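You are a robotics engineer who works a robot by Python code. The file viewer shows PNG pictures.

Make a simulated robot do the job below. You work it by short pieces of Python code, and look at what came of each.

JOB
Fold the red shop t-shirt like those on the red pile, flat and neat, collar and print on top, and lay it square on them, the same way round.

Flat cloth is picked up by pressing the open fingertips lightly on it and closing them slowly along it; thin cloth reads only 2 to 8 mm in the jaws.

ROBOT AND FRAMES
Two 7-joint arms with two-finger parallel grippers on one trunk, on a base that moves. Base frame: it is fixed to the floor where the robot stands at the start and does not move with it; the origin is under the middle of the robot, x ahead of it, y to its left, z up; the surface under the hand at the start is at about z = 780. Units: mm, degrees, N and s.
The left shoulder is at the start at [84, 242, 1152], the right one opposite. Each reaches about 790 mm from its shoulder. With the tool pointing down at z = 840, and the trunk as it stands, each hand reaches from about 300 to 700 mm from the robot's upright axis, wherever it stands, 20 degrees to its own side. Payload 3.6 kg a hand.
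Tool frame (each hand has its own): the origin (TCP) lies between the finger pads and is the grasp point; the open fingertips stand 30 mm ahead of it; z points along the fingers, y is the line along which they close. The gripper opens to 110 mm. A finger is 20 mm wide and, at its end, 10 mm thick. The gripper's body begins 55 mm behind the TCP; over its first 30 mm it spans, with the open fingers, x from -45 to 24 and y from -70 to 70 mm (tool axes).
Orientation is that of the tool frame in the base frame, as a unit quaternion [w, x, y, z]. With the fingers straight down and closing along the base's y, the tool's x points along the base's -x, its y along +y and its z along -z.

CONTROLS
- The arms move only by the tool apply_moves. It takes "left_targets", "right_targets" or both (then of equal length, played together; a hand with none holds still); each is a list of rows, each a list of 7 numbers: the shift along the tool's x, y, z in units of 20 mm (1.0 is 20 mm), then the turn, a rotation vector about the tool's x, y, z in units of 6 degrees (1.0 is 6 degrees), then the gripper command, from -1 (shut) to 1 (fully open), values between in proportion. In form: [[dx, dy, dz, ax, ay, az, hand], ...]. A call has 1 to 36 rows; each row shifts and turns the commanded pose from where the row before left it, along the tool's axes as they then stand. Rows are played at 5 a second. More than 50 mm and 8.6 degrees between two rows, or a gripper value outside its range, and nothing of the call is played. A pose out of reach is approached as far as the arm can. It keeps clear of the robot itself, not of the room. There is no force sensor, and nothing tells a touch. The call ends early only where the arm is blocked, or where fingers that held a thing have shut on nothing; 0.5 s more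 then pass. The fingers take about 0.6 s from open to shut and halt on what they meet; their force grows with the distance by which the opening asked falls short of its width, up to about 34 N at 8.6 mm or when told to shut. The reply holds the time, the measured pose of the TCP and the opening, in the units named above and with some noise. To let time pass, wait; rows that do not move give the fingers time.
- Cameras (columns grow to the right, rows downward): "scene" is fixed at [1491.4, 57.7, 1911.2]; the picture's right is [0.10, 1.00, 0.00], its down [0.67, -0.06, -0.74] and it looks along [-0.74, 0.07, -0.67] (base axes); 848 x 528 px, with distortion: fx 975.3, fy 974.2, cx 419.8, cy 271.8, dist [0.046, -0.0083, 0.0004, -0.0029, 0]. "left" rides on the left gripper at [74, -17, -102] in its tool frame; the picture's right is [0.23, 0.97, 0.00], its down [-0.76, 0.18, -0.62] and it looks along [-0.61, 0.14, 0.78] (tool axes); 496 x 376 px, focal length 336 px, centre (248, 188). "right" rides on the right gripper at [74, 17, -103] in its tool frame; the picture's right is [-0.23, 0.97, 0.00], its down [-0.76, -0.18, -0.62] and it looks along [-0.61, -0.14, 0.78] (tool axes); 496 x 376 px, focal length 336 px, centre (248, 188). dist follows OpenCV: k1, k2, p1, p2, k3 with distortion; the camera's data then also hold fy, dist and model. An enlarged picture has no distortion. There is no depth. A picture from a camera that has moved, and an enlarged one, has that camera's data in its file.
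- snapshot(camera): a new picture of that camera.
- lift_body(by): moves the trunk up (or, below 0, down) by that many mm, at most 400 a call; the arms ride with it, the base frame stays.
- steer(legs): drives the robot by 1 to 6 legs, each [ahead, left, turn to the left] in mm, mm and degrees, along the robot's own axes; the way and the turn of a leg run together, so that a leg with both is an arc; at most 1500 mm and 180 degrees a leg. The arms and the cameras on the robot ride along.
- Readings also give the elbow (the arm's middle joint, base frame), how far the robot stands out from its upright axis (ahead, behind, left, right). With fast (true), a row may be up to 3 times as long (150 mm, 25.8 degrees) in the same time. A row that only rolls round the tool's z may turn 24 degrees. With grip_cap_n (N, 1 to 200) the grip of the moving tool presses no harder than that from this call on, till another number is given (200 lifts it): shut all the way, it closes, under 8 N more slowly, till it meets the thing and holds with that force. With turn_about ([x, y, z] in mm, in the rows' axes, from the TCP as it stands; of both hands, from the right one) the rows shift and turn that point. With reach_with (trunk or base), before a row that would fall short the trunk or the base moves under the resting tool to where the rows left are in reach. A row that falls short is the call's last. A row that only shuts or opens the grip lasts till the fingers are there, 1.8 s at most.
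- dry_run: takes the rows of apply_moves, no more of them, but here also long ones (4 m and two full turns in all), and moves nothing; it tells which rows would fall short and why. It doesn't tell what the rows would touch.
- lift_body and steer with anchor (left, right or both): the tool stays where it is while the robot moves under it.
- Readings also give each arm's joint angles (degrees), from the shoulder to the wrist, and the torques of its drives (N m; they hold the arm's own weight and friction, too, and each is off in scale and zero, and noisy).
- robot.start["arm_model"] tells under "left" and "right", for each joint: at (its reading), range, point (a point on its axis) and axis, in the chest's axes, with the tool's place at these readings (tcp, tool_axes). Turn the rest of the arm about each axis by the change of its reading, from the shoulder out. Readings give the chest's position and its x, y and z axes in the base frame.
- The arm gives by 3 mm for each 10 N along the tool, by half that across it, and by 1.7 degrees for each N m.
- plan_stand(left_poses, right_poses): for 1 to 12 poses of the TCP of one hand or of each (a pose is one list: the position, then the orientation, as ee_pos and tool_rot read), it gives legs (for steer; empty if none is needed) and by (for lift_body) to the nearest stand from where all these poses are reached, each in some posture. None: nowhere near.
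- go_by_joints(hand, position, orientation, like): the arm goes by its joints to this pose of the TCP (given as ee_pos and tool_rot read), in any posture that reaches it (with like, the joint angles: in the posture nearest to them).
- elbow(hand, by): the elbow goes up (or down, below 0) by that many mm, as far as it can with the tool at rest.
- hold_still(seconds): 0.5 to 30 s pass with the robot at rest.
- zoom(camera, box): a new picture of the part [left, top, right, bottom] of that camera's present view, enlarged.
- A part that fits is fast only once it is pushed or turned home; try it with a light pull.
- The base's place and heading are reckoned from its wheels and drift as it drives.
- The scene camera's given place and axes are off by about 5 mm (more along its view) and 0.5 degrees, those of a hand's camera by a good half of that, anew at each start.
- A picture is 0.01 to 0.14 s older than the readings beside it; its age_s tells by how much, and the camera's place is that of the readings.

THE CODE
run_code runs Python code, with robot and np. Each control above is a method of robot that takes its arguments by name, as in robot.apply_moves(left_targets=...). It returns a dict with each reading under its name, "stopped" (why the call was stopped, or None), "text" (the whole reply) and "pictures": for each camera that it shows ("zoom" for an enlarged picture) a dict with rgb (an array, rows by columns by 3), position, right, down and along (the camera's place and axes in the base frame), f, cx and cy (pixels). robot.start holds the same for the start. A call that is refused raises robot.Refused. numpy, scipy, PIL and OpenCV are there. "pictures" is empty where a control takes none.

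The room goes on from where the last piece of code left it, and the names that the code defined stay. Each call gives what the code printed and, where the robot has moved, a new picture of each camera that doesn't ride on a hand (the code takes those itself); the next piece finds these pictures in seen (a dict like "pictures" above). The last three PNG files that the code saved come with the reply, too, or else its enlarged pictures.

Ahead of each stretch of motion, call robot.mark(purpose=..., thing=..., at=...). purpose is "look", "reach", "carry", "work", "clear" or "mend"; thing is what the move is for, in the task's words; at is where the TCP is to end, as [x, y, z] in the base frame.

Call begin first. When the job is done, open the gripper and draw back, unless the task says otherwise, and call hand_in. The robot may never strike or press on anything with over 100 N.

Request:
begin()

```text
The code runs in /workdir/runs/start0.
clock: 0.0
left_ee_pos: [418.5, 370.7, 1104.6]
left_tool_rot: [0.003, -0.004, 1.0, 0.0]
left_finger_gap: 110.0
left_joint angles: [-8.3, 119.9, 28.2, 111.8, 150.8, -103.3, 65.6]
left_joint torques: [11.38, 5.86, 8.02, -3.55, 0.04, -0.06, -0.08]
left_elbow: [160.9, 504.9, 1302.1]
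right_ee_pos: [409.8, -49.2, 1048.4]
right_tool_rot: [0.003, -0.001, 1.0, 0.0]
right_finger_gap: 110.0
right_joint angles: [121.4, 22.6, -96.8, 111.3, -103.2, 101.9, -125.0]
right_joint torques: [10.79, 0.62, 4.62, -2.72, 0.13, 0.03, 0.05]
right_elbow: [363.9, -334.9, 1256.9]
trunk travel left (down, up): [-268.0, 495.0]
robot x, y, heading: [0.9, 0.5, 0.0]
stands out: [480.0, 270.0, 580.0, 390.0]
chest position: [64.4, 0.2, 1155.1]
chest axes: [[0.9841, 0.0, -0.1778], [0.0, 1.0, -0.0001], [0.1778, 0.0001, 0.9841]]
at 0 s; pictures: scene
```

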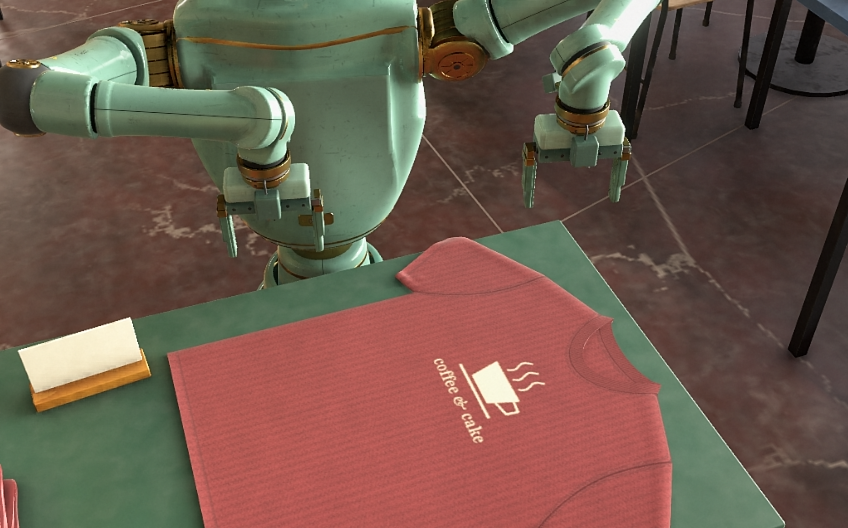

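```python
from PIL import Image
import json
def save(p,name): Image.fromarray(np.asarray(p['rgb']).astype('uint8')).save(name)
print(robot.start.keys())
for c in ['left','right','scene']:
    r=robot.snapshot(camera=c)
    p=r['pictures'][c]
    save(p,f'{c}0.png')
    print(c,{k:v for k,v in p.items() if k!='rgb'})
print(robot.start['arm_model'])
print(r['text'])
```

```text
dict_keys(['stopped', 'text', 'clock', 'left_ee_pos', 'left_tool_rot', 'left_finger_gap', 'left_joint angles', 'left_joint torques', 'left_elbow', 'right_ee_pos', 'right_tool_rot', 'right_finger_gap', 'right_joint angles', 'right_joint torques', 'right_elbow', 'trunk travel left (down, up)', 'robot x, y, heading', 'stands out', 'chest position', 'chest axes', 'pictures', 'arm_model'])
left {'position': array([ 344.3,  352.3, 1207.3]), 'right': array([-2.352e-01,  9.720e-01, -4.000e-04]), 'down': array([0.7565, 0.1833, 0.6278]), 'along': array([ 0.6104,  0.1474, -0.7783]), 'f': 336.5, 'cx': 248.0, 'cy': 188.0, 'age_s': 0.024}
right {'position': array([ 335.2,  -33. , 1150.5]), 'right': array([0.225 , 0.9743, 0.0019]), 'down': array([ 0.7578, -0.1763,  0.6283]), 'along': array([ 0.6125, -0.14  , -0.778 ]), 'f': 336.5, 'cx': 248.0, 'cy': 188.0, 'age_s': 0.029}
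scene {'position': array([1491.4,   57.7, 1911.2]), 'right': array([0.0953, 0.9954, 0.    ]), 'down': array([ 0.665 , -0.0637, -0.7441]), 'along': array([-0.7407,  0.0709, -0.668 ]), 'f': 975.3, 'cx': 419.8, 'cy': 271.8, 'fy': 974.2, 'dist': array([ 0.046 , -0.0083,  0.0004, -0.0029,  0.    ]), 'model': 'radial', 'age_s': 0.078}
{'left': {'at': [-8.26, 119.86, 28.24, 111.82, 150.83, -103.29, 65.58], 'range': [[-66.0, 170.0], [-23.0, 147.0], [-147.0, 147.0], [2.0, 144.0], [-164.0, 164.0], [-164.0, 164.0], [-172.0, 172.0]], 'point': [[19.3, 173.5, 0.2], [19.3, 241.5, 0.2], [26.0, 322.7, 46.4], [68.7, 505.2, 162.2], [157.9, 476.3, 185.6], [321.9, 370.4, 200.6], [332.0, 370.4, 146.6]], 'axis': [[0.0, -1.0, -0.0001], [0.9897, 0.0, -0.1432], [-0.0713, -0.8672, -0.4929], [0.3588, 0.4388, -0.8238], [-0.8375, 0.541, -0.0767], [-0.8641, -0.364, 0.3475], [-0.1832, -0.0005, 0.9831]], 'slides': [False, False, False, False, False, False, False], 'tcp': [356.8, 370.4, 13.8], 'tool_axes': [[-0.983, -0.0073, -0.1832], [-0.0072, 1.0, -0.0009], [0.1832, 0.0005, -0.9831]]}, 'right': {'at': [121.44, 22.6, -96.77, 111.33, -103.2, 101.93, -125.05], 'range': [[-66.0, 170.0], [-23.0, 147.0], [-147.0, 147.0], [2.0, 144.0], [-164.0, 164.0], [-164.0, 164.0], [-172.0, 172.0]], 'point': [[19.4, -173.8, 0.2], [19.4, -241.9, 0.1], [93.1, -277.8, 45.3], [276.3, -335.0, 153.4], [308.6, -244.2, 159.8], [323.1, -49.5, 143.5], [333.3, -49.6, 89.5]], 'axis': [[0.0, -1.0, -0.0001], [0.522, 0.0001, -0.8529], [0.7875, -0.3843, 0.4819], [-0.4798, 0.1087, 0.8706], [0.074, 0.9938, -0.0833], [-0.6051, 0.4961, -0.6226], [0.1844, -0.0004, -0.9829]], 'slides': [False, False, False, False, False, False, False], 'tcp': [358.2, -49.6, -43.2], 'tool_axes': [[-0.9829, -0.0013, -0.1844], [-0.0012, 1.0, -0.0006], [0.1844, -0.0004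, -0.9829]]}}
taken
at 0 s; pictures: left0.png, right0.png, scene0.png
```

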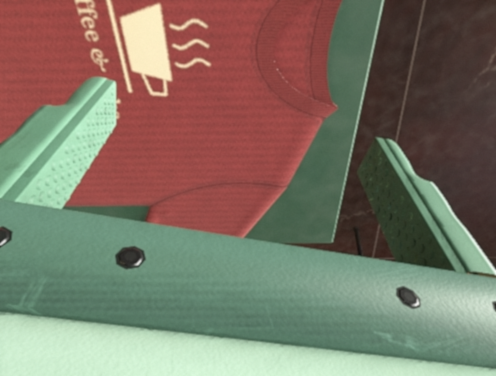

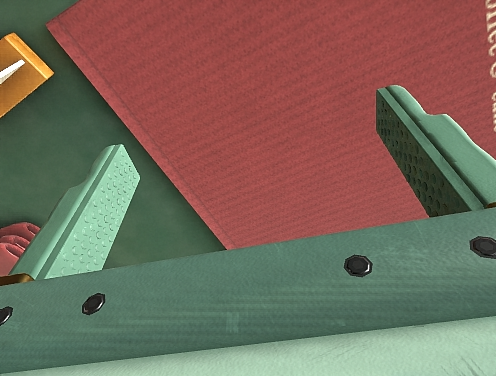

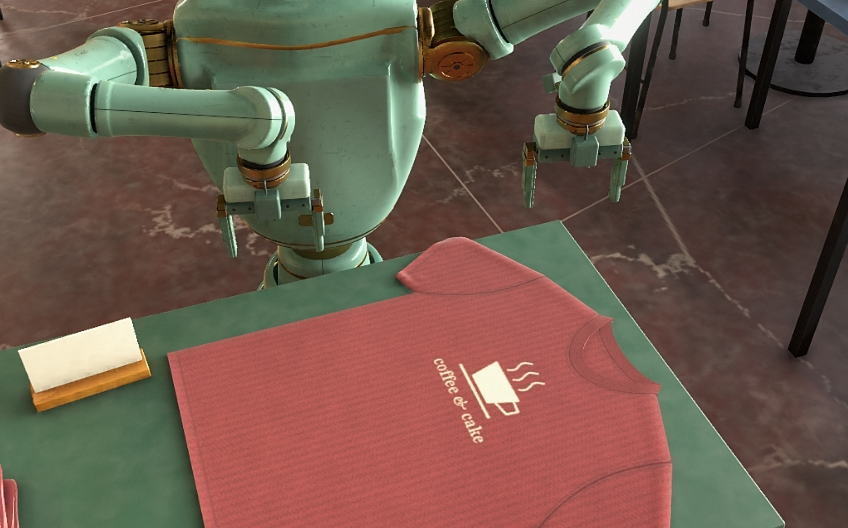

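```python
import cv2
def ray(p,u,v):
    if 'dist' in p:
        K=np.array([[p['f'],0,p['cx']],[0,p.get('fy',p['f']),p['cy']],[0,0,1]])
        x,y=cv2.undistortPoints(np.array([[[u,v]]],float),K,np.array(p['dist']))[0,0]
    else:
        x=(u-p['cx'])/p['f']; y=(v-p['cy'])/p['f']
    d=np.array(p['right'])*x+np.array(p['down'])*y+np.array(p['along'])
    return np.array(p['position']),d/np.linalg.norm(d)
def onz(p,u,v,z=780):
    o,d=ray(p,u,v); return o+d*(z-o[2])/d[2]
def proj(p,P):
    P=np.asarray(P,float)-np.array(p['position'])
    X=P@np.array(p['right']);Y=P@np.array(p['down']);Z=P@np.array(p['along'])
    Zs=np.where(Z>1,Z,np.nan)
    x=X/Zs;y=Y/Zs
    if 'dist' in p:
        k1,k2,p1,p2,k3=p['dist']; r2=x*x+y*y
        c=1+k1*r2+k2*r2*r2+k3*r2**3
        x,y=x*c+2*p1*x*y+p2*(r2+2*x*x), y*c+p1*(r2+2*y*y)+2*p2*x*y
    return np.stack([p['f']*x+p['cx'],p.get('fy',p['f'])*y+p['cy']],-1)
def ortho(p,z=780,xr=(200,1200),yr=(-900,700),s=0.75,grid=100):
    # picture up = +x, left = +y
    H=int((xr[1]-xr[0])*s);W=int((yr[1]-yr[0])*s)
    xs=xr[1]-(np.arange(H)+.5)/s; ys=yr[1]-(np.arange(W)+.5)/s
    X,Y=np.meshgrid(xs,ys,indexing='ij')
    uv=proj(p,np.stack([X,Y,np.full_like(X,z)],-1))
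    uv=np.nan_to_num(uv,nan=-1e4).astype('float32')
    im=cv2.remap(np.asarray(p['rgb']).astype('uint8'),uv[...,0],uv[...,1],cv2.INTER_CUBIC)
    if grid:
        ov=im.copy()
        for x in range(int(np.ceil(xr[0]/grid))*grid,int(xr[1])+1,grid):
            r=int((xr[1]-x)*s); cv2.line(ov,(0,r),(W,r),(255,255,255),1)
        for y in range(int(np.ceil(yr[0]/grid))*grid,int(yr[1])+1,grid):
            c=int((yr[1]-y)*s); cv2.line(ov,(c,0),(c,H),(255,255,255),1)
        im=cv2.addWeighted(im,.75,ov,.25,0)
        for x in range(int(np.ceil(xr[0]/grid))*grid,int(xr[1])+1,grid):
            r=int((xr[1]-x)*s); cv2.putText(im,str(x),(2,r-2),0,.4,(255,255,0),1)
        for y in range(int(np.ceil(yr[0]/grid))*grid,int(yr[1])+1,grid):
            c=int((yr[1]-y)*s); cv2.putText(im,str(y),(c+2,12),0,.4,(255,255,0),1)
    return im
def snap(c): return robot.snapshot(camera=c)['pictures'][c]
def sv(im,n): Image.fromarray(im).save(n)
S0=snap('scene');L0=snap('left');R0=snap('right')
sv(ortho(S0),'oS.png');sv(ortho(L0),'oL.png');sv(ortho(R0),'oR.png')
for n,(u,v) in dict(hemnear=(168,353),armpit=(414,292),sleeveA=(397,276),sleeveB=(462,237),shoulder=(543,274),colN=(612,318),colF=(660,386),shF=(671,462),tabl=(561,220),tab2=(785,525),tab3=(0,350),pile=(17,482)).items():
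    print(n,onz(S0,u,v).round(0))
```

```text
hemnear [ 391. -237.  780.]
armpit [287. 163. 780.]
sleeveA [244. 138. 780.]
sleeveB [150. 263. 780.]
shoulder [263. 390. 780.]
colN [381. 482. 780.]
colF [533. 520. 780.]
shF [675. 495. 780.]
tabl [119. 451. 780.]
tab2 [789. 617. 780.]
tab3 [ 358. -498.  780.]
pile [ 619. -419.  780.]
at 0 s; pictures: oS.png, oL.png, oR.png
```

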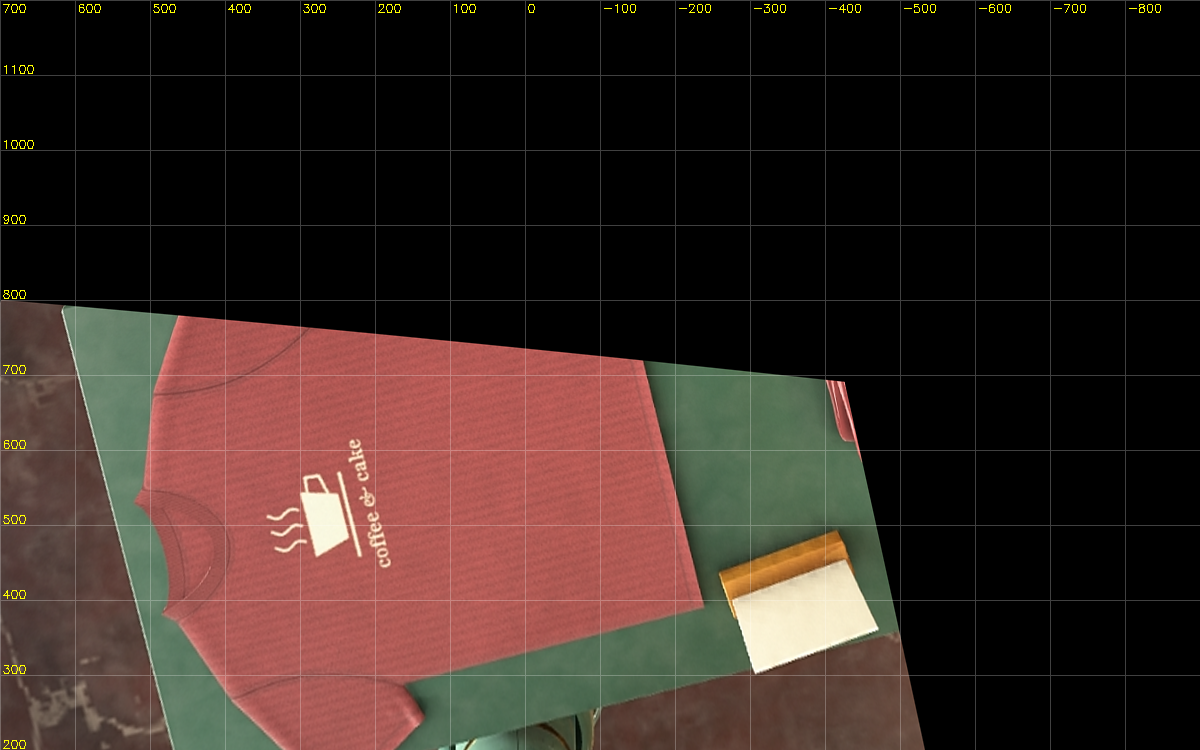

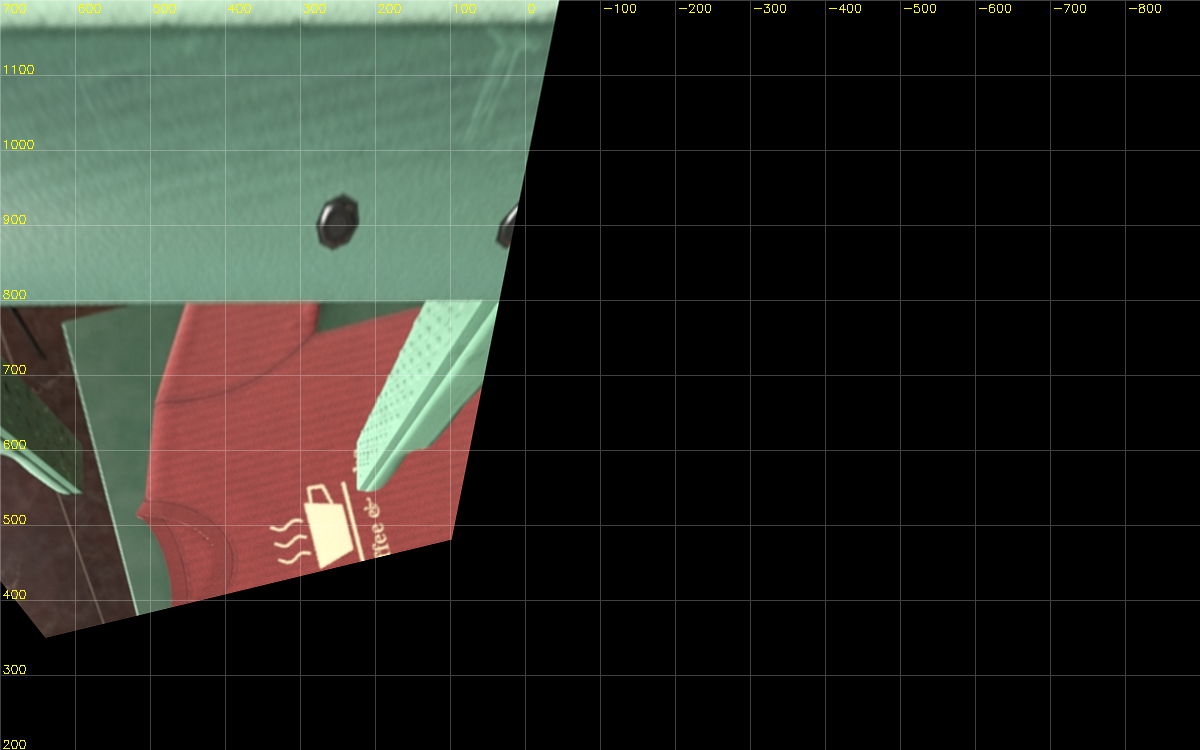

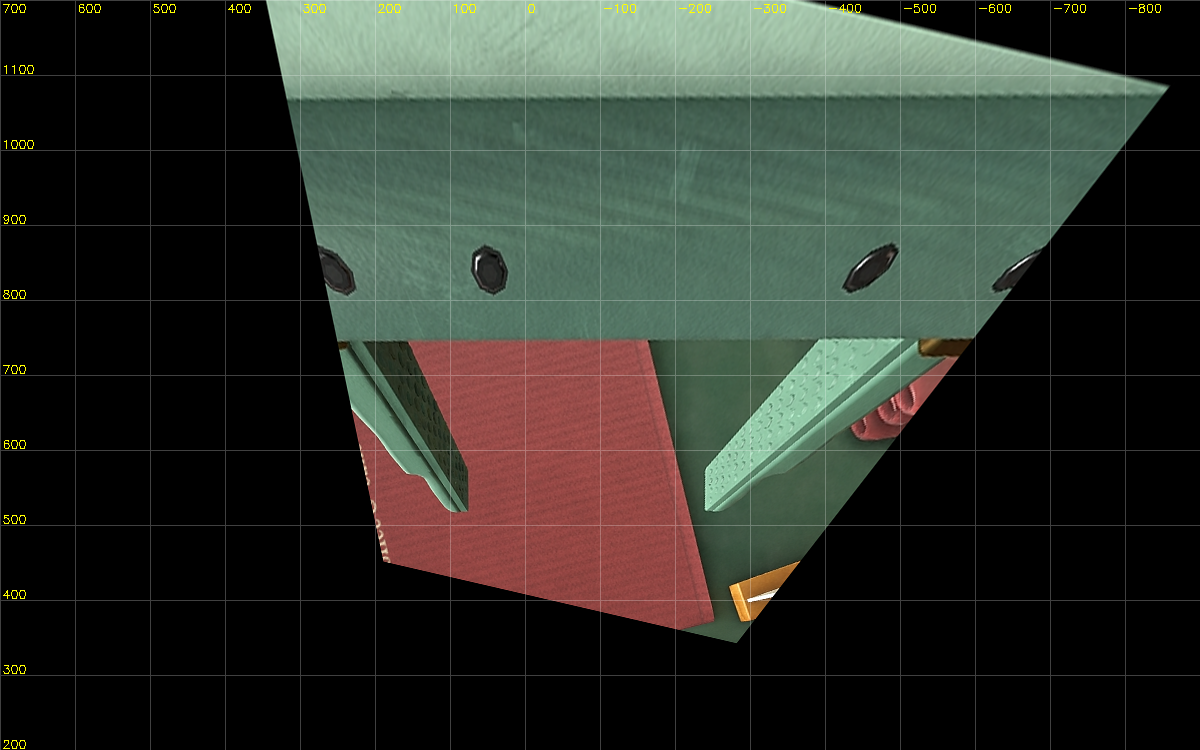

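```python
for i,b in enumerate([[540,290,700,420],[380,220,560,330],[0,320,240,528]]):
    z=robot.zoom(camera='scene',box=b)['pictures']['zoom']; save(z,f'z{i}.png'); print(z['rgb'].shape)
```

```text
(527, 848, 3)
(527, 848, 3)
(527, 848, 3)
at 0 s; pictures: z0.png, z1.png, z2.png
```

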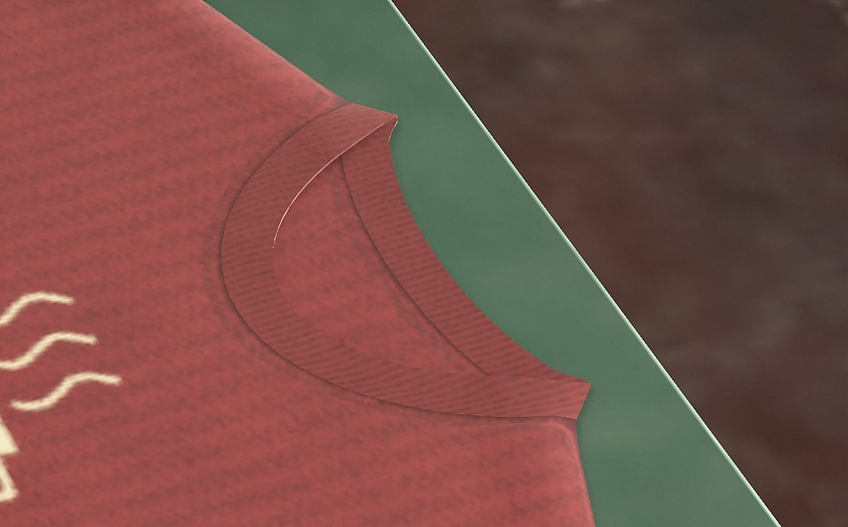

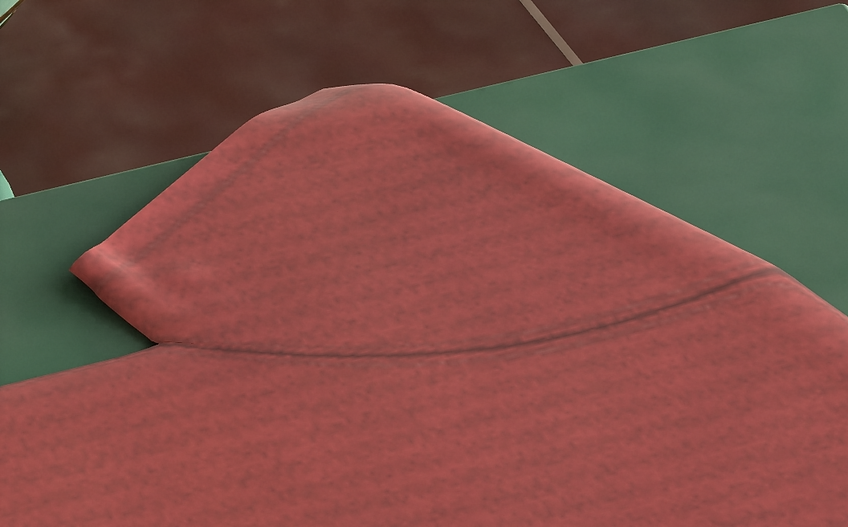

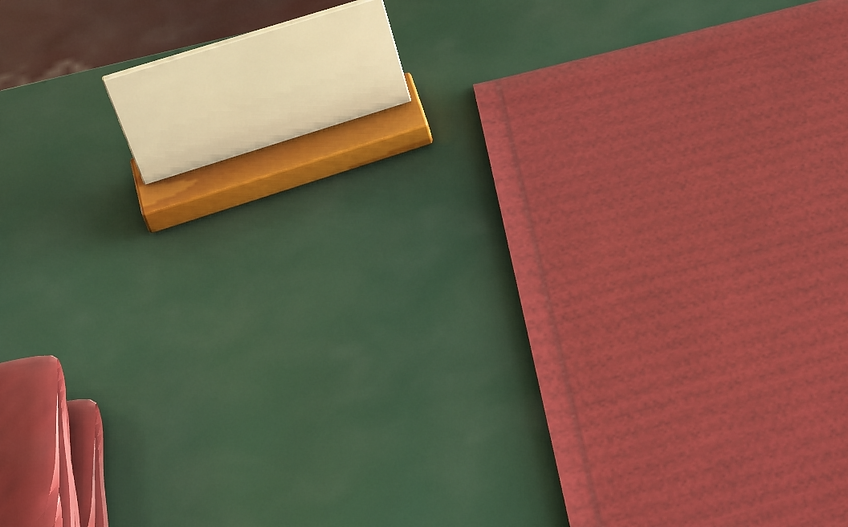

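```python
from scipy.spatial.transform import Rotation as Rot, Slerp
def q2R(q): return Rot.from_quat([q[1],q[2],q[3],q[0]])
def R2q(R):
    q=R.as_quat(); return [float(q[3]),float(q[0]),float(q[1]),float(q[2])]
DOWN=Rot.from_matrix(np.diag([-1.,1,-1]))
def ori(yaw=0,pitch=0,roll=0):
    # yaw about base z; pitch>0: fingers point forward (in yawed frame); roll>0: fingers point left
    return Rot.from_euler('z',yaw,degrees=True)*Rot.from_euler('y',-pitch,degrees=True)*Rot.from_euler('x',roll,degrees=True)*DOWN
state=dict(robot.start)
cmd={h:[np.array(robot.start[h+'_ee_pos'],float),q2R(robot.start[h+'_tool_rot']),1.0] for h in ['left','right']}
def rows_from(start,poses):
    p,R,g=start; out=[]
    for (p2,R2,g2) in poses:
        d=R.inv().apply(np.array(p2)-p)/20; a=np.degrees((R.inv()*R2).as_rotvec())/6
        out.append([float(x) for x in (*d,*a,g2)]); p,R=np.array(p2),R2
    return out
def line(a,b,n,ease=True):
    sl=Slerp([0,1],Rot.concatenate([a[1],b[1]])); out=[]
    for k in range(1,n+1):
        t=k/n
        if ease: t=0.5*t+0.5*(3*t*t-2*t**3)
        out.append([np.array(a[0])*(1-t)+np.array(b[0])*t,sl(t),a[2]*(1-t)+b[2]*t])
    return out
def campose(h,p,R):
    if h=='right': o=[74,17,-103];r=[-.225,.9743,0];d=[-.7578,-.1763,-.6283];a=[-.6125,-.14,.778]
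    else: o=[74,-17,-102];r=[.2352,.972,0];d=[-.7565,.1833,-.6278];a=[-.6104,.1474,.7783]
    return dict(position=np.array(p)+R.apply(o),right=R.apply(r),down=R.apply(d),along=R.apply(a),f=336.5,cx=248,cy=188)
U=np.array([.244,-.970,0]);V=np.array([.970,.244,0]);C0=np.array([119,451,0.])
def T(u,v,z): return C0+U*u+V*v+np.array([0,0,z])
def uv(P): P=np.array(P)-C0; return np.array([P@U,P@V,P[2]])
print(uv([619,-419,780]))
for pos,yaw,pit in [((470,-400,1200),-30,5),((450,-350,1200),-35,10),((430,-330,1200),-35,15),((500,-420,1220),-25,5)]:
    R=ori(yaw,pit); c=campose('right',pos,R)
    pts=[T(u,v,820) for u,v in [(950,270),(950,620),(1300,270),(1300,620),(1450,400)]]
    print(pos,yaw,pit,proj(c,pts).round(0).tolist())
    r=robot.dry_run(right_targets=rows_from(cmd['right'],[[np.array(pos),R,1]]))
    print(r['text'])
```

```text
[965.9  272.72 780.  ]
(470, -400, 1200) -30 5 [[309.0, 53.0], [456.0, 156.0], [197.0, 199.0], [326.0, 252.0], [217.0, 256.0]]
every row is in reach
(450, -350, 1200) -35 10 [[295.0, 55.0], [451.0, 137.0], [203.0, 195.0], [332.0, 233.0], [228.0, 243.0]]
every row is in reach
(430, -330, 1200) -35 15 [[290.0, 47.0], [441.0, 123.0], [201.0, 180.0], [326.0, 213.0], [226.0, 224.0]]
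every row is in reach
(500, -420, 1220) -25 5 [[300.0, 27.0], [436.0, 148.0], [176.0, 176.0], [304.0, 241.0], [193.0, 238.0]]
right hand would fall short: row 1 (row 1: joint 3, 7 at its end (1 is at the shoulder); short by 48.0 mm and 3.0 degrees; another posture of the arm reaches the last pose; with reach_with the robot looks for a place from which the rows are in reach)
at 0 s; pictures: scene
```

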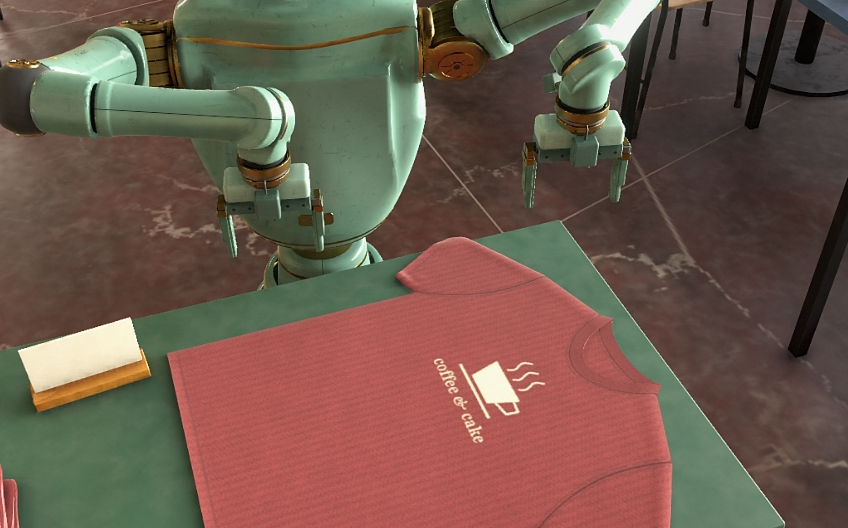

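```python
for pos,yaw,pit in [((470,-400,1200),-30,15),((480,-420,1180),-28,15),((480,-450,1180),-22,15),((470,-470,1200),-15,15),((500,-480,1180),-15,12)]:
    R=ori(yaw,pit); c=campose('right',pos,R)
    pts=[T(u,v,820) for u,v in [(950,270),(950,620),(1300,270),(1300,620),(1450,400)]]
    print(pos,yaw,pit,proj(c,pts).round(0).tolist())
    r=robot.dry_run(right_targets=rows_from(cmd['right'],line(cmd['right'],[np.array(pos),R,1],14)))
    print(r['text'])
```

```text
(470, -400, 1200) -30 15 [[302.0, -2.0], [449.0, 105.0], [187.0, 154.0], [317.0, 201.0], [210.0, 207.0]]
every row is in reach
(480, -420, 1180) -28 15 [[310.0, -10.0], [454.0, 109.0], [182.0, 153.0], [314.0, 205.0], [204.0, 209.0]]
every row is in reach
(480, -450, 1180) -22 15 [[323.0, -16.0], [444.0, 118.0], [172.0, 143.0], [299.0, 205.0], [187.0, 203.0]]
every row is in reach
(470, -470, 1200) -15 15 [[327.0, -13.0], [420.0, 129.0], [161.0, 128.0], [278.0, 202.0], [167.0, 192.0]]
right hand would fall short: row 12, 13, 14 (row 12: joint 1, 7 at its end (1 is at the shoulder); short by 30.0 mm and 0.0 degrees; another posture of the arm reaches the last pose; with reach_with the robot looks for a place from which the rows are in reach)
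(500, -480, 1180) -15 12 [[332.0, -15.0], [431.0, 139.0], [157.0, 137.0], [280.0, 217.0], [164.0, 205.0]]
right hand would fall short: row 11, 12, 13, 14 (row 11: joint 1, 3, 7 at its end (1 is at the shoulder); short by 17.0 mm and 0.0 degrees; another posture of the arm reaches the last pose; with reach_with the robot looks for a place from which the rows are in reach)
at 0 s; pictures: scene
```

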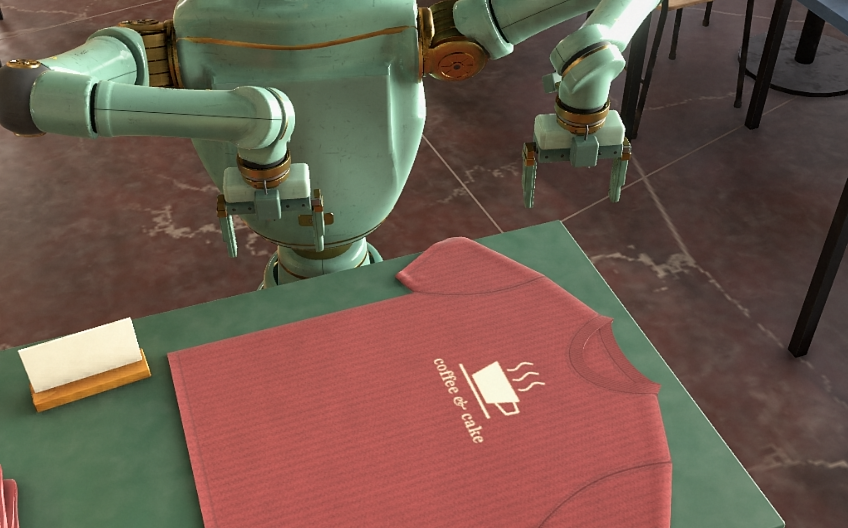

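```python
last={}
def play(left=None,right=None,show=True,**kw):
    global last
    n=max(len(left or []),len(right or []))
    res=None
    for i in range(0,n,36):
        a={}
        for h,ps in (('left',left),('right',right)):
            if ps: a[h+'_targets']=rows_from(cmd[h],ps[i:i+36])
        res=robot.apply_moves(**a,**kw); last=res
        for h,ps in (('left',left),('right',right)):
            if ps:
                e=ps[i:i+36][-1]; cmd[h]=[np.array(e[0],float),e[1],e[2]]
        if res['stopped']:
            print('STOPPED',res['stopped']); print(res['text'])
            for h in ('left','right'): cmd[h]=[np.array(res[h+'_ee_pos'],float),q2R(res[h+'_tool_rot']),cmd[h][2]]
            break
    if show: rep(res)
    return res
def rep(res):
    for h in ('left','right'):
        p=np.array(res[h+'_ee_pos']); e=np.degrees((cmd[h][1].inv()*q2R(res[h+'_tool_rot'])).magnitude())
        print(h,'pos',p,'uv',uv(p).round(1),'err',(p-cmd[h][0]).round(1),round(e,1),'gap',res[h+'_finger_gap'],'J',res[h+'_joint angles'])
    print('clock',res['clock'],'base',res['robot x, y, heading'],'chest',res['chest position'],res['chest axes'][0])
tgt=[np.array([480,-420,1180.]),ori(-30,11),1]
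robot.mark(purpose='look',thing='red pile',at=tgt[0].tolist())
r=play(right=line(cmd['right'],tgt,12))
print(r['text'])
R1=snap('right'); save(R1,'R1.png')
sv(ortho(R1,z=820,xr=(300,1200),yr=(-1200,-100),s=0.9),'oR.png')
```

```text
left pos [ 418.3  370.3 1104.8] uv [ 151.3  270.6 1104.8] err [-0.2 -0.4  0.2] 0.0 gap 110.0 J [-8.2, 119.9, 28.2, 111.8, 150.9, -103.3, 65.6]
right pos [ 479.6 -421.3 1180.3] uv [ 934.1  136.9 1180.3] err [-0.4 -1.3  0.3] 0.5 gap 110.0 J [151.7, 63.2, -118.3, 93.5, -121.1, 126.6, -168.9]
clock 2.9 base [0.9, 0.5, 0.0] chest [64.4, 0.1, 1155.1] [0.9841, 0.0, -0.1778]
clock: 2.9
left_ee_pos: [418.3, 370.3, 1104.8]
left_tool_rot: [0.003, -0.004, 1.0, 0.0]
left_finger_gap: 110.0
left_joint angles: [-8.2, 119.9, 28.2, 111.8, 150.9, -103.3, 65.6]
left_joint torques: [11.25, 6.11, 8.01, -3.57, 0.06, -0.1, -0.11]
left_elbow: [160.9, 505.0, 1302.9]
right_ee_pos: [479.6, -421.3, 1180.3]
right_tool_rot: [0.089, 0.259, 0.962, -0.023]
right_finger_gap: 110.0
right_joint angles: [151.7, 63.2, -118.3, 93.5, -121.1, 126.6, -168.9]
right_joint torques: [8.59, -5.63, 4.28, -2.48, -0.04, -0.09, 0.1]
right_elbow: [196.0, -509.1, 1270.9]
right joints allow a turn about the tool's z of: [360.0, 0.0]
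trunk travel left (down, up): [-268.0, 495.0]
robot x, y, heading: [0.9, 0.5, 0.0]
stands out: [530.0, 270.0, 580.0, 580.0]
chest position: [64.4, 0.1, 1155.1]
chest axes: [[0.9841, 0.0, -0.1778], [0.0, 1.0, -0.0001], [0.1778, 0.0001, 0.9841]]
at 3 s; pictures: scene, R1.png, oR.png
```

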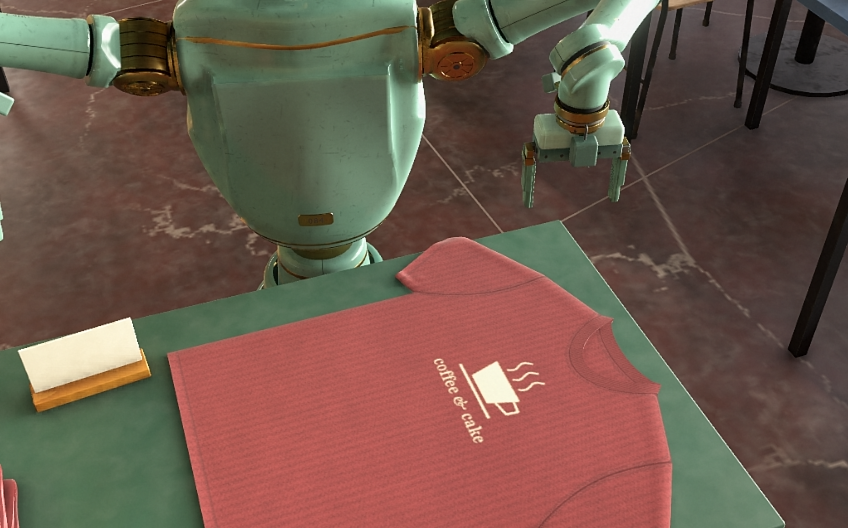

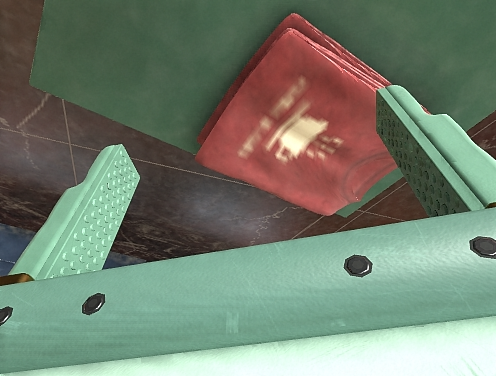

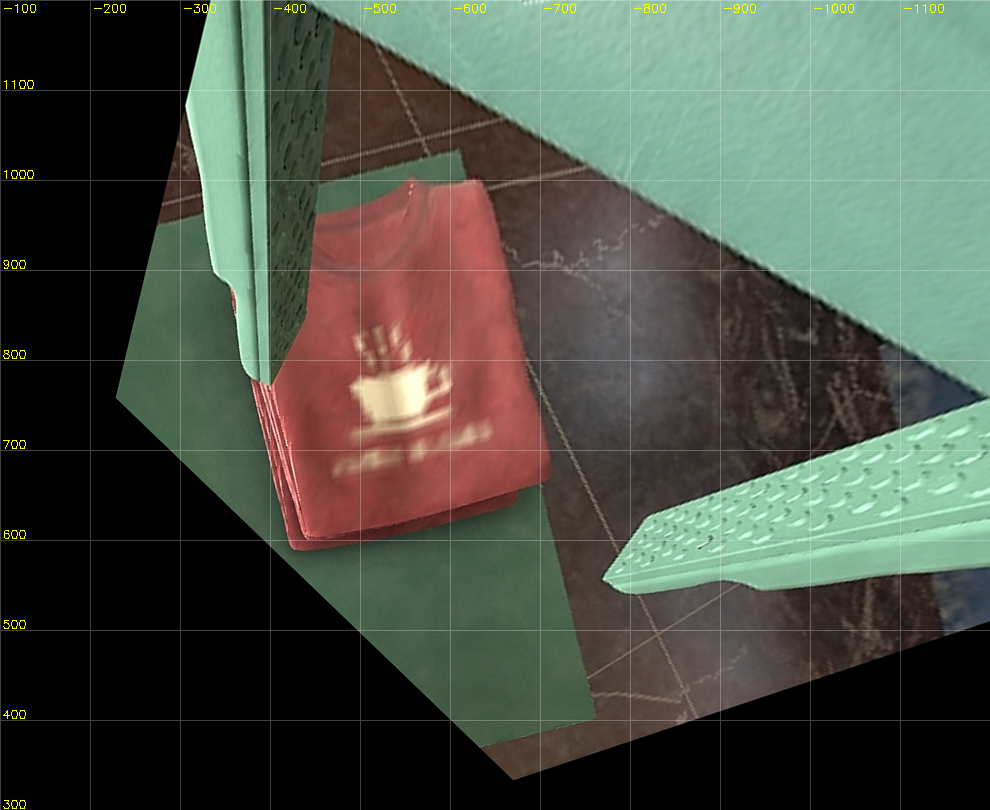

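```python
ZP=[]
for i,b in enumerate([[170,0,470,230],[250,0,400,110],[180,90,400,230]]):
    z=robot.zoom(camera='right',box=b)['pictures']['zoom']; ZP.append(z)
    im=cv2.resize(np.asarray(z['rgb']),None,fx=2,fy=2,interpolation=cv2.INTER_CUBIC); sv(im,f'z{i}.png'); print(z['rgb'].shape,z['f'])
```

```text
(376, 496, 3) 550.1
(376, 496, 3) 1112.7
(376, 496, 3) 758.7
at 3 s; pictures: z0.png, z1.png, z2.png
```

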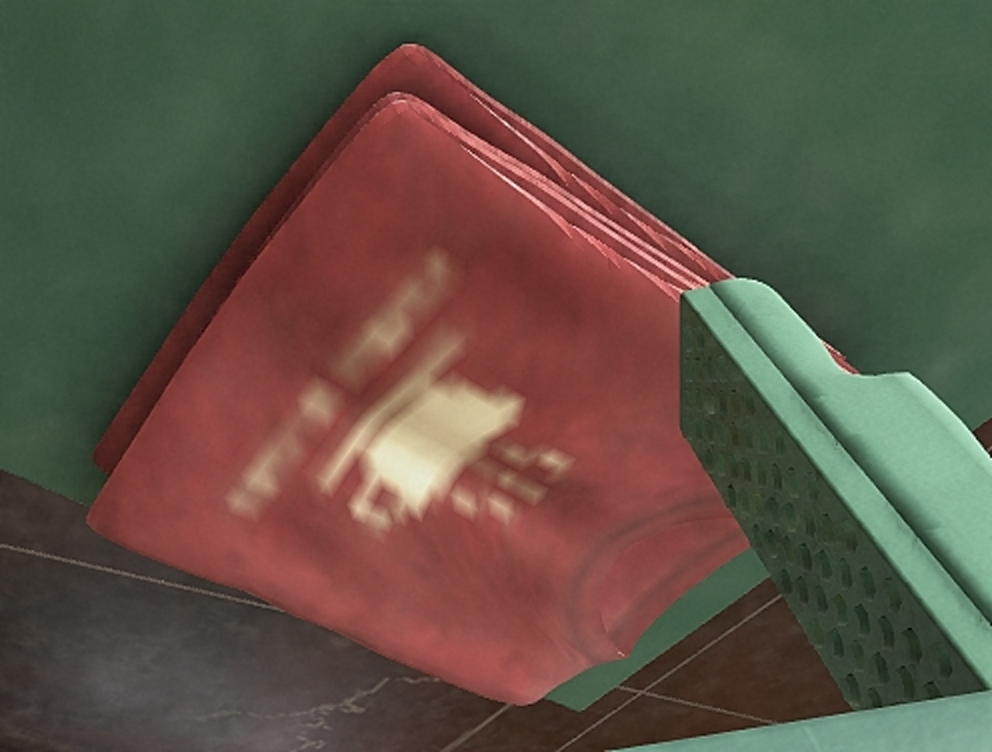

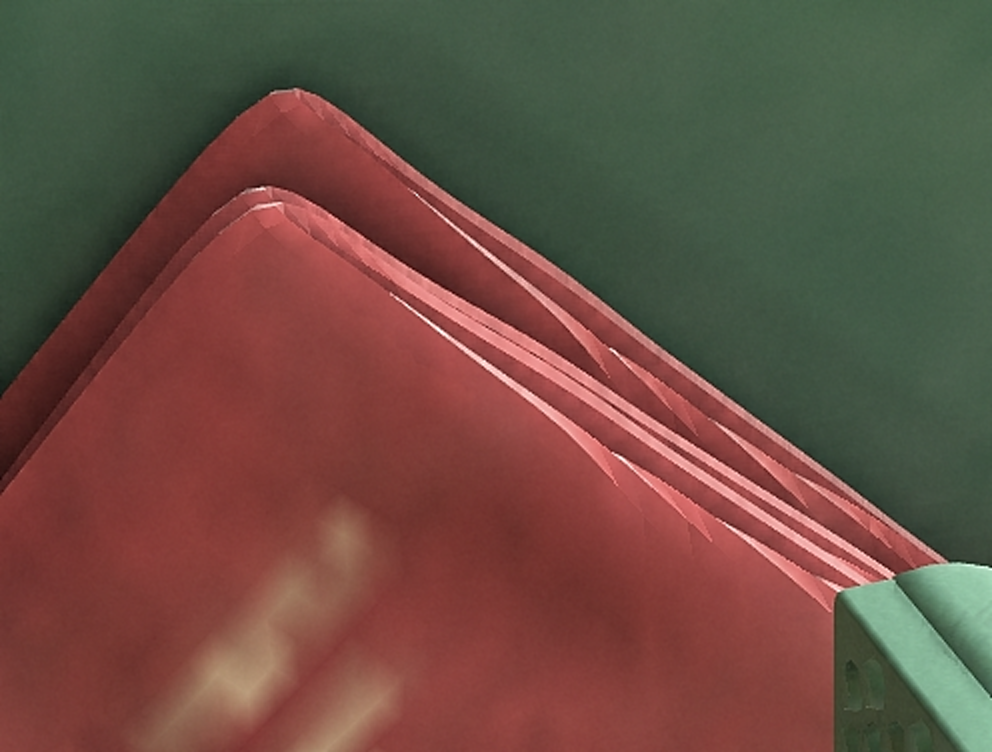

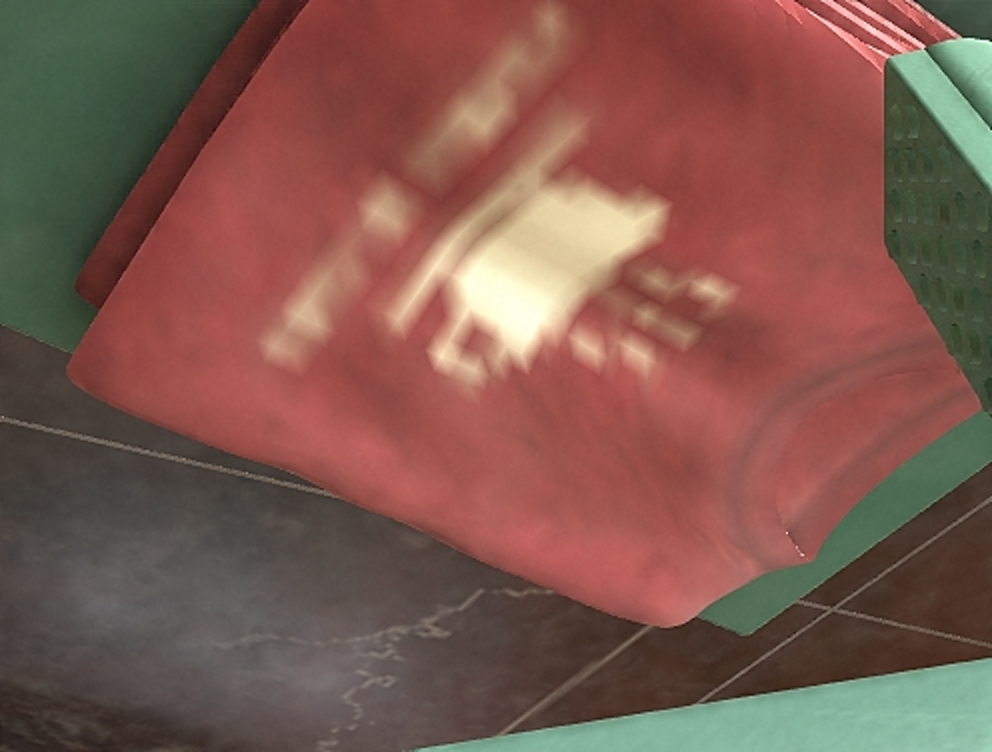

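```python
def tri(obs):
    A=np.zeros((3,3));b=np.zeros(3);rs=[]
    for p,u,v in obs:
        o,d=ray(p,u,v); M=np.eye(3)-np.outer(d,d); A+=M;b+=M@o; rs.append((o,M))
    P=np.linalg.solve(A,b); return P,[round(float(np.linalg.norm(M@(P-o))),1) for o,M in rs]
def orthoT(p,z=780,ur=(-50,1350),vr=(-100,800),s=0.9,grid=100):
    H=int((vr[1]-vr[0])*s);W=int((ur[1]-ur[0])*s)
    vs=vr[1]-(np.arange(H)+.5)/s; us=ur[0]+(np.arange(W)+.5)/s
    Vv,Uu=np.meshgrid(vs,us,indexing='ij')
    P=C0+Uu[...,None]*U+Vv[...,None]*V+np.array([0,0,z])
    q=np.nan_to_num(proj(p,P),nan=-1e4).astype('float32')
    im=cv2.remap(np.asarray(p['rgb']).astype('uint8'),q[...,0],q[...,1],cv2.INTER_CUBIC)
    if grid:
        ov=im.copy()
        vv=range(int(np.ceil(vr[0]/grid))*grid,int(vr[1])+1,grid); uu=range(int(np.ceil(ur[0]/grid))*grid,int(ur[1])+1,grid)
        for x in vv: r=int((vr[1]-x)*s); cv2.line(ov,(0,r),(W,r),(255,255,255),1)
        for y in uu: c=int((y-ur[0])*s); cv2.line(ov,(c,0),(c,H),(255,255,255),1)
        im=cv2.addWeighted(im,.75,ov,.25,0)
        for x in vv: r=int((vr[1]-x)*s); cv2.putText(im,str(x),(2,r-2),0,.4,(255,255,0),1)
        for y in uu: c=int((y-ur[0])*s); cv2.putText(im,str(y),(c+2,12),0,.4,(255,255,0),1)
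    return im
zs=robot.zoom(camera='scene',box=[0,440,140,528])['pictures']['zoom']; save(zs,'z0.png')
# shirt features in scene and left
print('collar tip',tri([(S0,660,386),(L0,337,108)]))
print('shoulder far',tri([(S0,671,462),(L0,286,186)]))
print('table corner',tri([(S0,785,525),(L0,332,242)]))
print('hem near',tri([(S0,168,353),(R0,47,24)]))
sv(orthoT(S0,z=783,ur=(-50,1050),vr=(-100,750),s=1.1),'oS.png')
sv(orthoT(ZP[0],z=835,ur=(850,1350),vr=(200,750),s=1.6,grid=50),'oR.png')
for u_,v_ in [(30,85),(343,217)]: print(uv(onz(R1,u_,v_)))
```

```text
collar tip (array([520.2734234 , 525.31075319, 764.37485651]), [0.6, 0.6])
shoulder far (array([668.23248562, 497.01569277, 770.65565815]), [1.7, 1.7])
table corner (array([781.22460732, 623.99421952, 767.1505408 ]), [0.6, 0.6])
hem near (array([ 375.03489691, -247.1340396 ,  769.77806569]), [8.0, 8.0])
[1281.32524991  -28.87862333  780.        ]
[1289.98461596  671.48968969  780.        ]
at 3 s; pictures: z0.png, oS.png, oR.png
```

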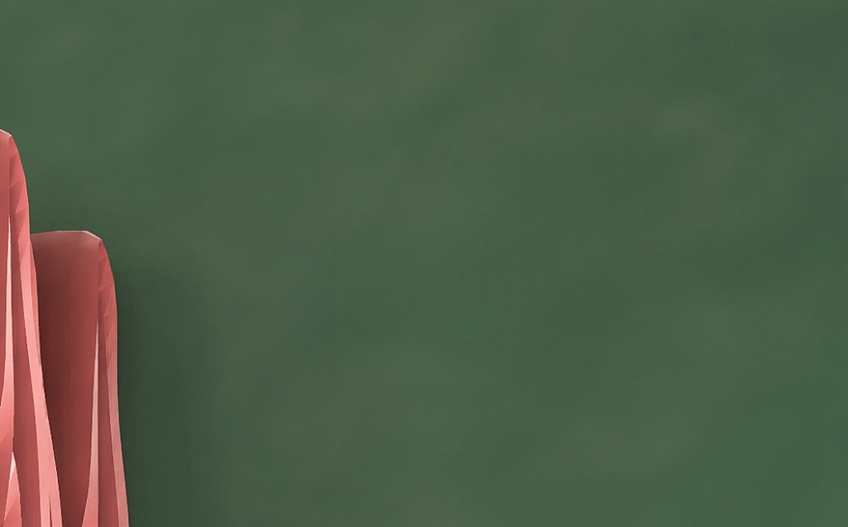

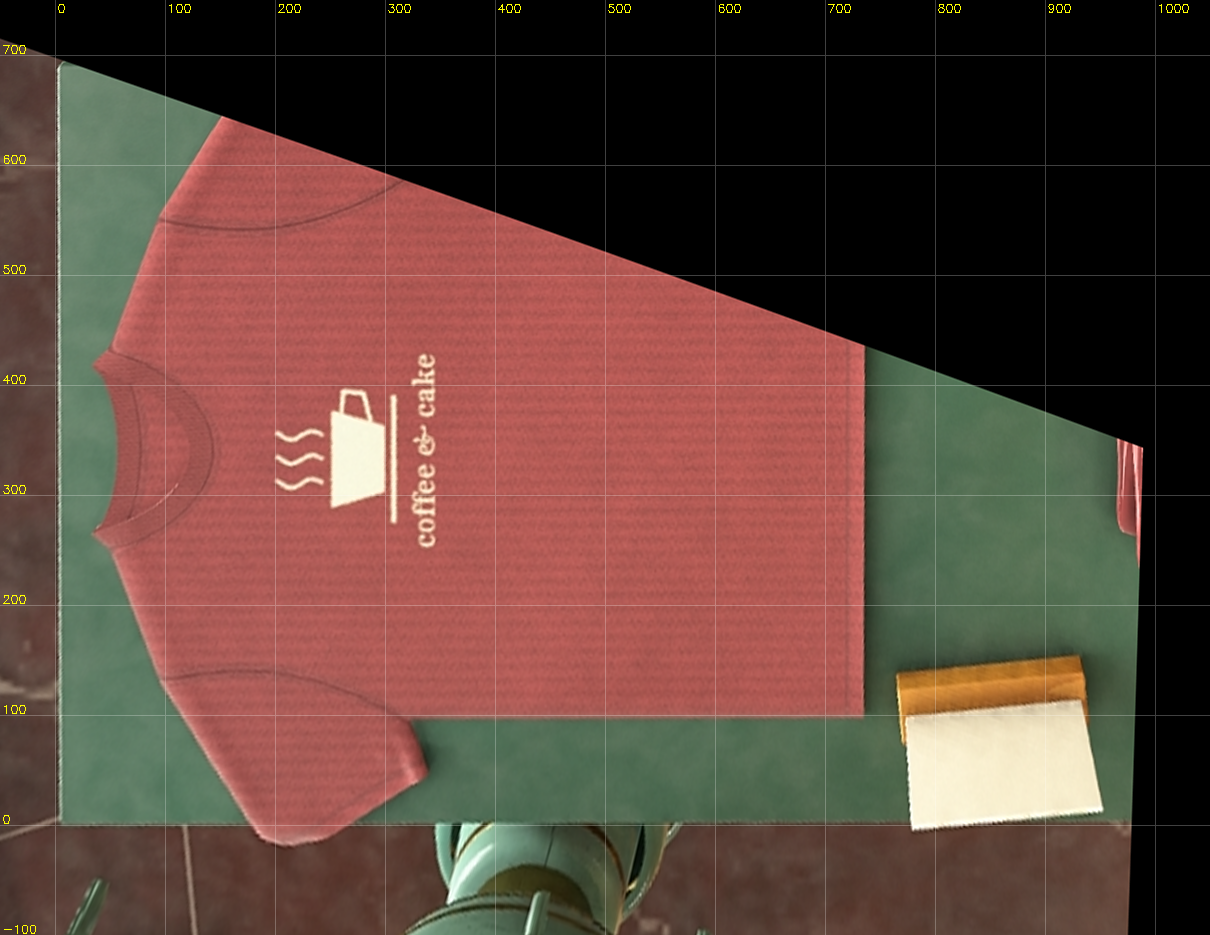

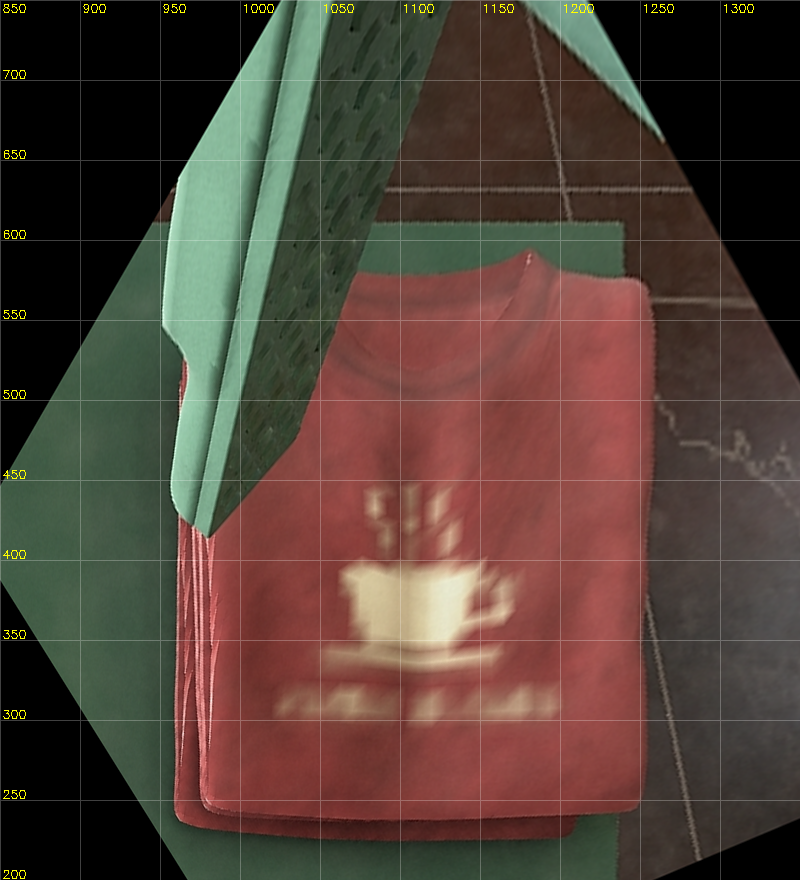

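```python
import os
print(os.cpu_count())
ZL=robot.zoom(camera='scene',box=[490,60,670,220])['pictures']['zoom']; save(ZL,'z0.png')
ZW=robot.zoom(camera='scene',box=[200,180,440,320])['pictures']['zoom']; save(ZW,'z1.png')
ZC=robot.zoom(camera='scene',box=[0,300,190,420])['pictures']['zoom']; save(ZC,'z2.png')
pl=np.array(last['left_ee_pos']);Rl=q2R(last['left_tool_rot'])
for sy in (-1,1):
  for x in (-10,10):
    print(sy,x,proj(ZL,pl+Rl.apply([x,sy*55,30])).round(1),proj(ZL,pl+Rl.apply([x,sy*65,30])).round(1))
print({k:v for k,v in ZL.items() if k!='rgb'})
```

```text
2
-1 -10 [262.3 460.2] [239.  461.7]
-1 10 [253.5 432. ] [230.5 433.5]
1 -10 [516.1 443.9] [539.1 442.5]
1 10 [504.7 416.1] [527.4 414.6]
{'position': array([1491.4,   57.7, 1911.2]), 'right': array([0.0953, 0.9954, 0.    ]), 'down': array([ 0.665 , -0.0637, -0.7441]), 'along': array([-0.7407,  0.0709, -0.668 ]), 'f': 3212.7, 'cx': -103.4, 'cy': 697.3, 'age_s': 0.098}
at 3 s; pictures: z0.png, z1.png, z2.png
```

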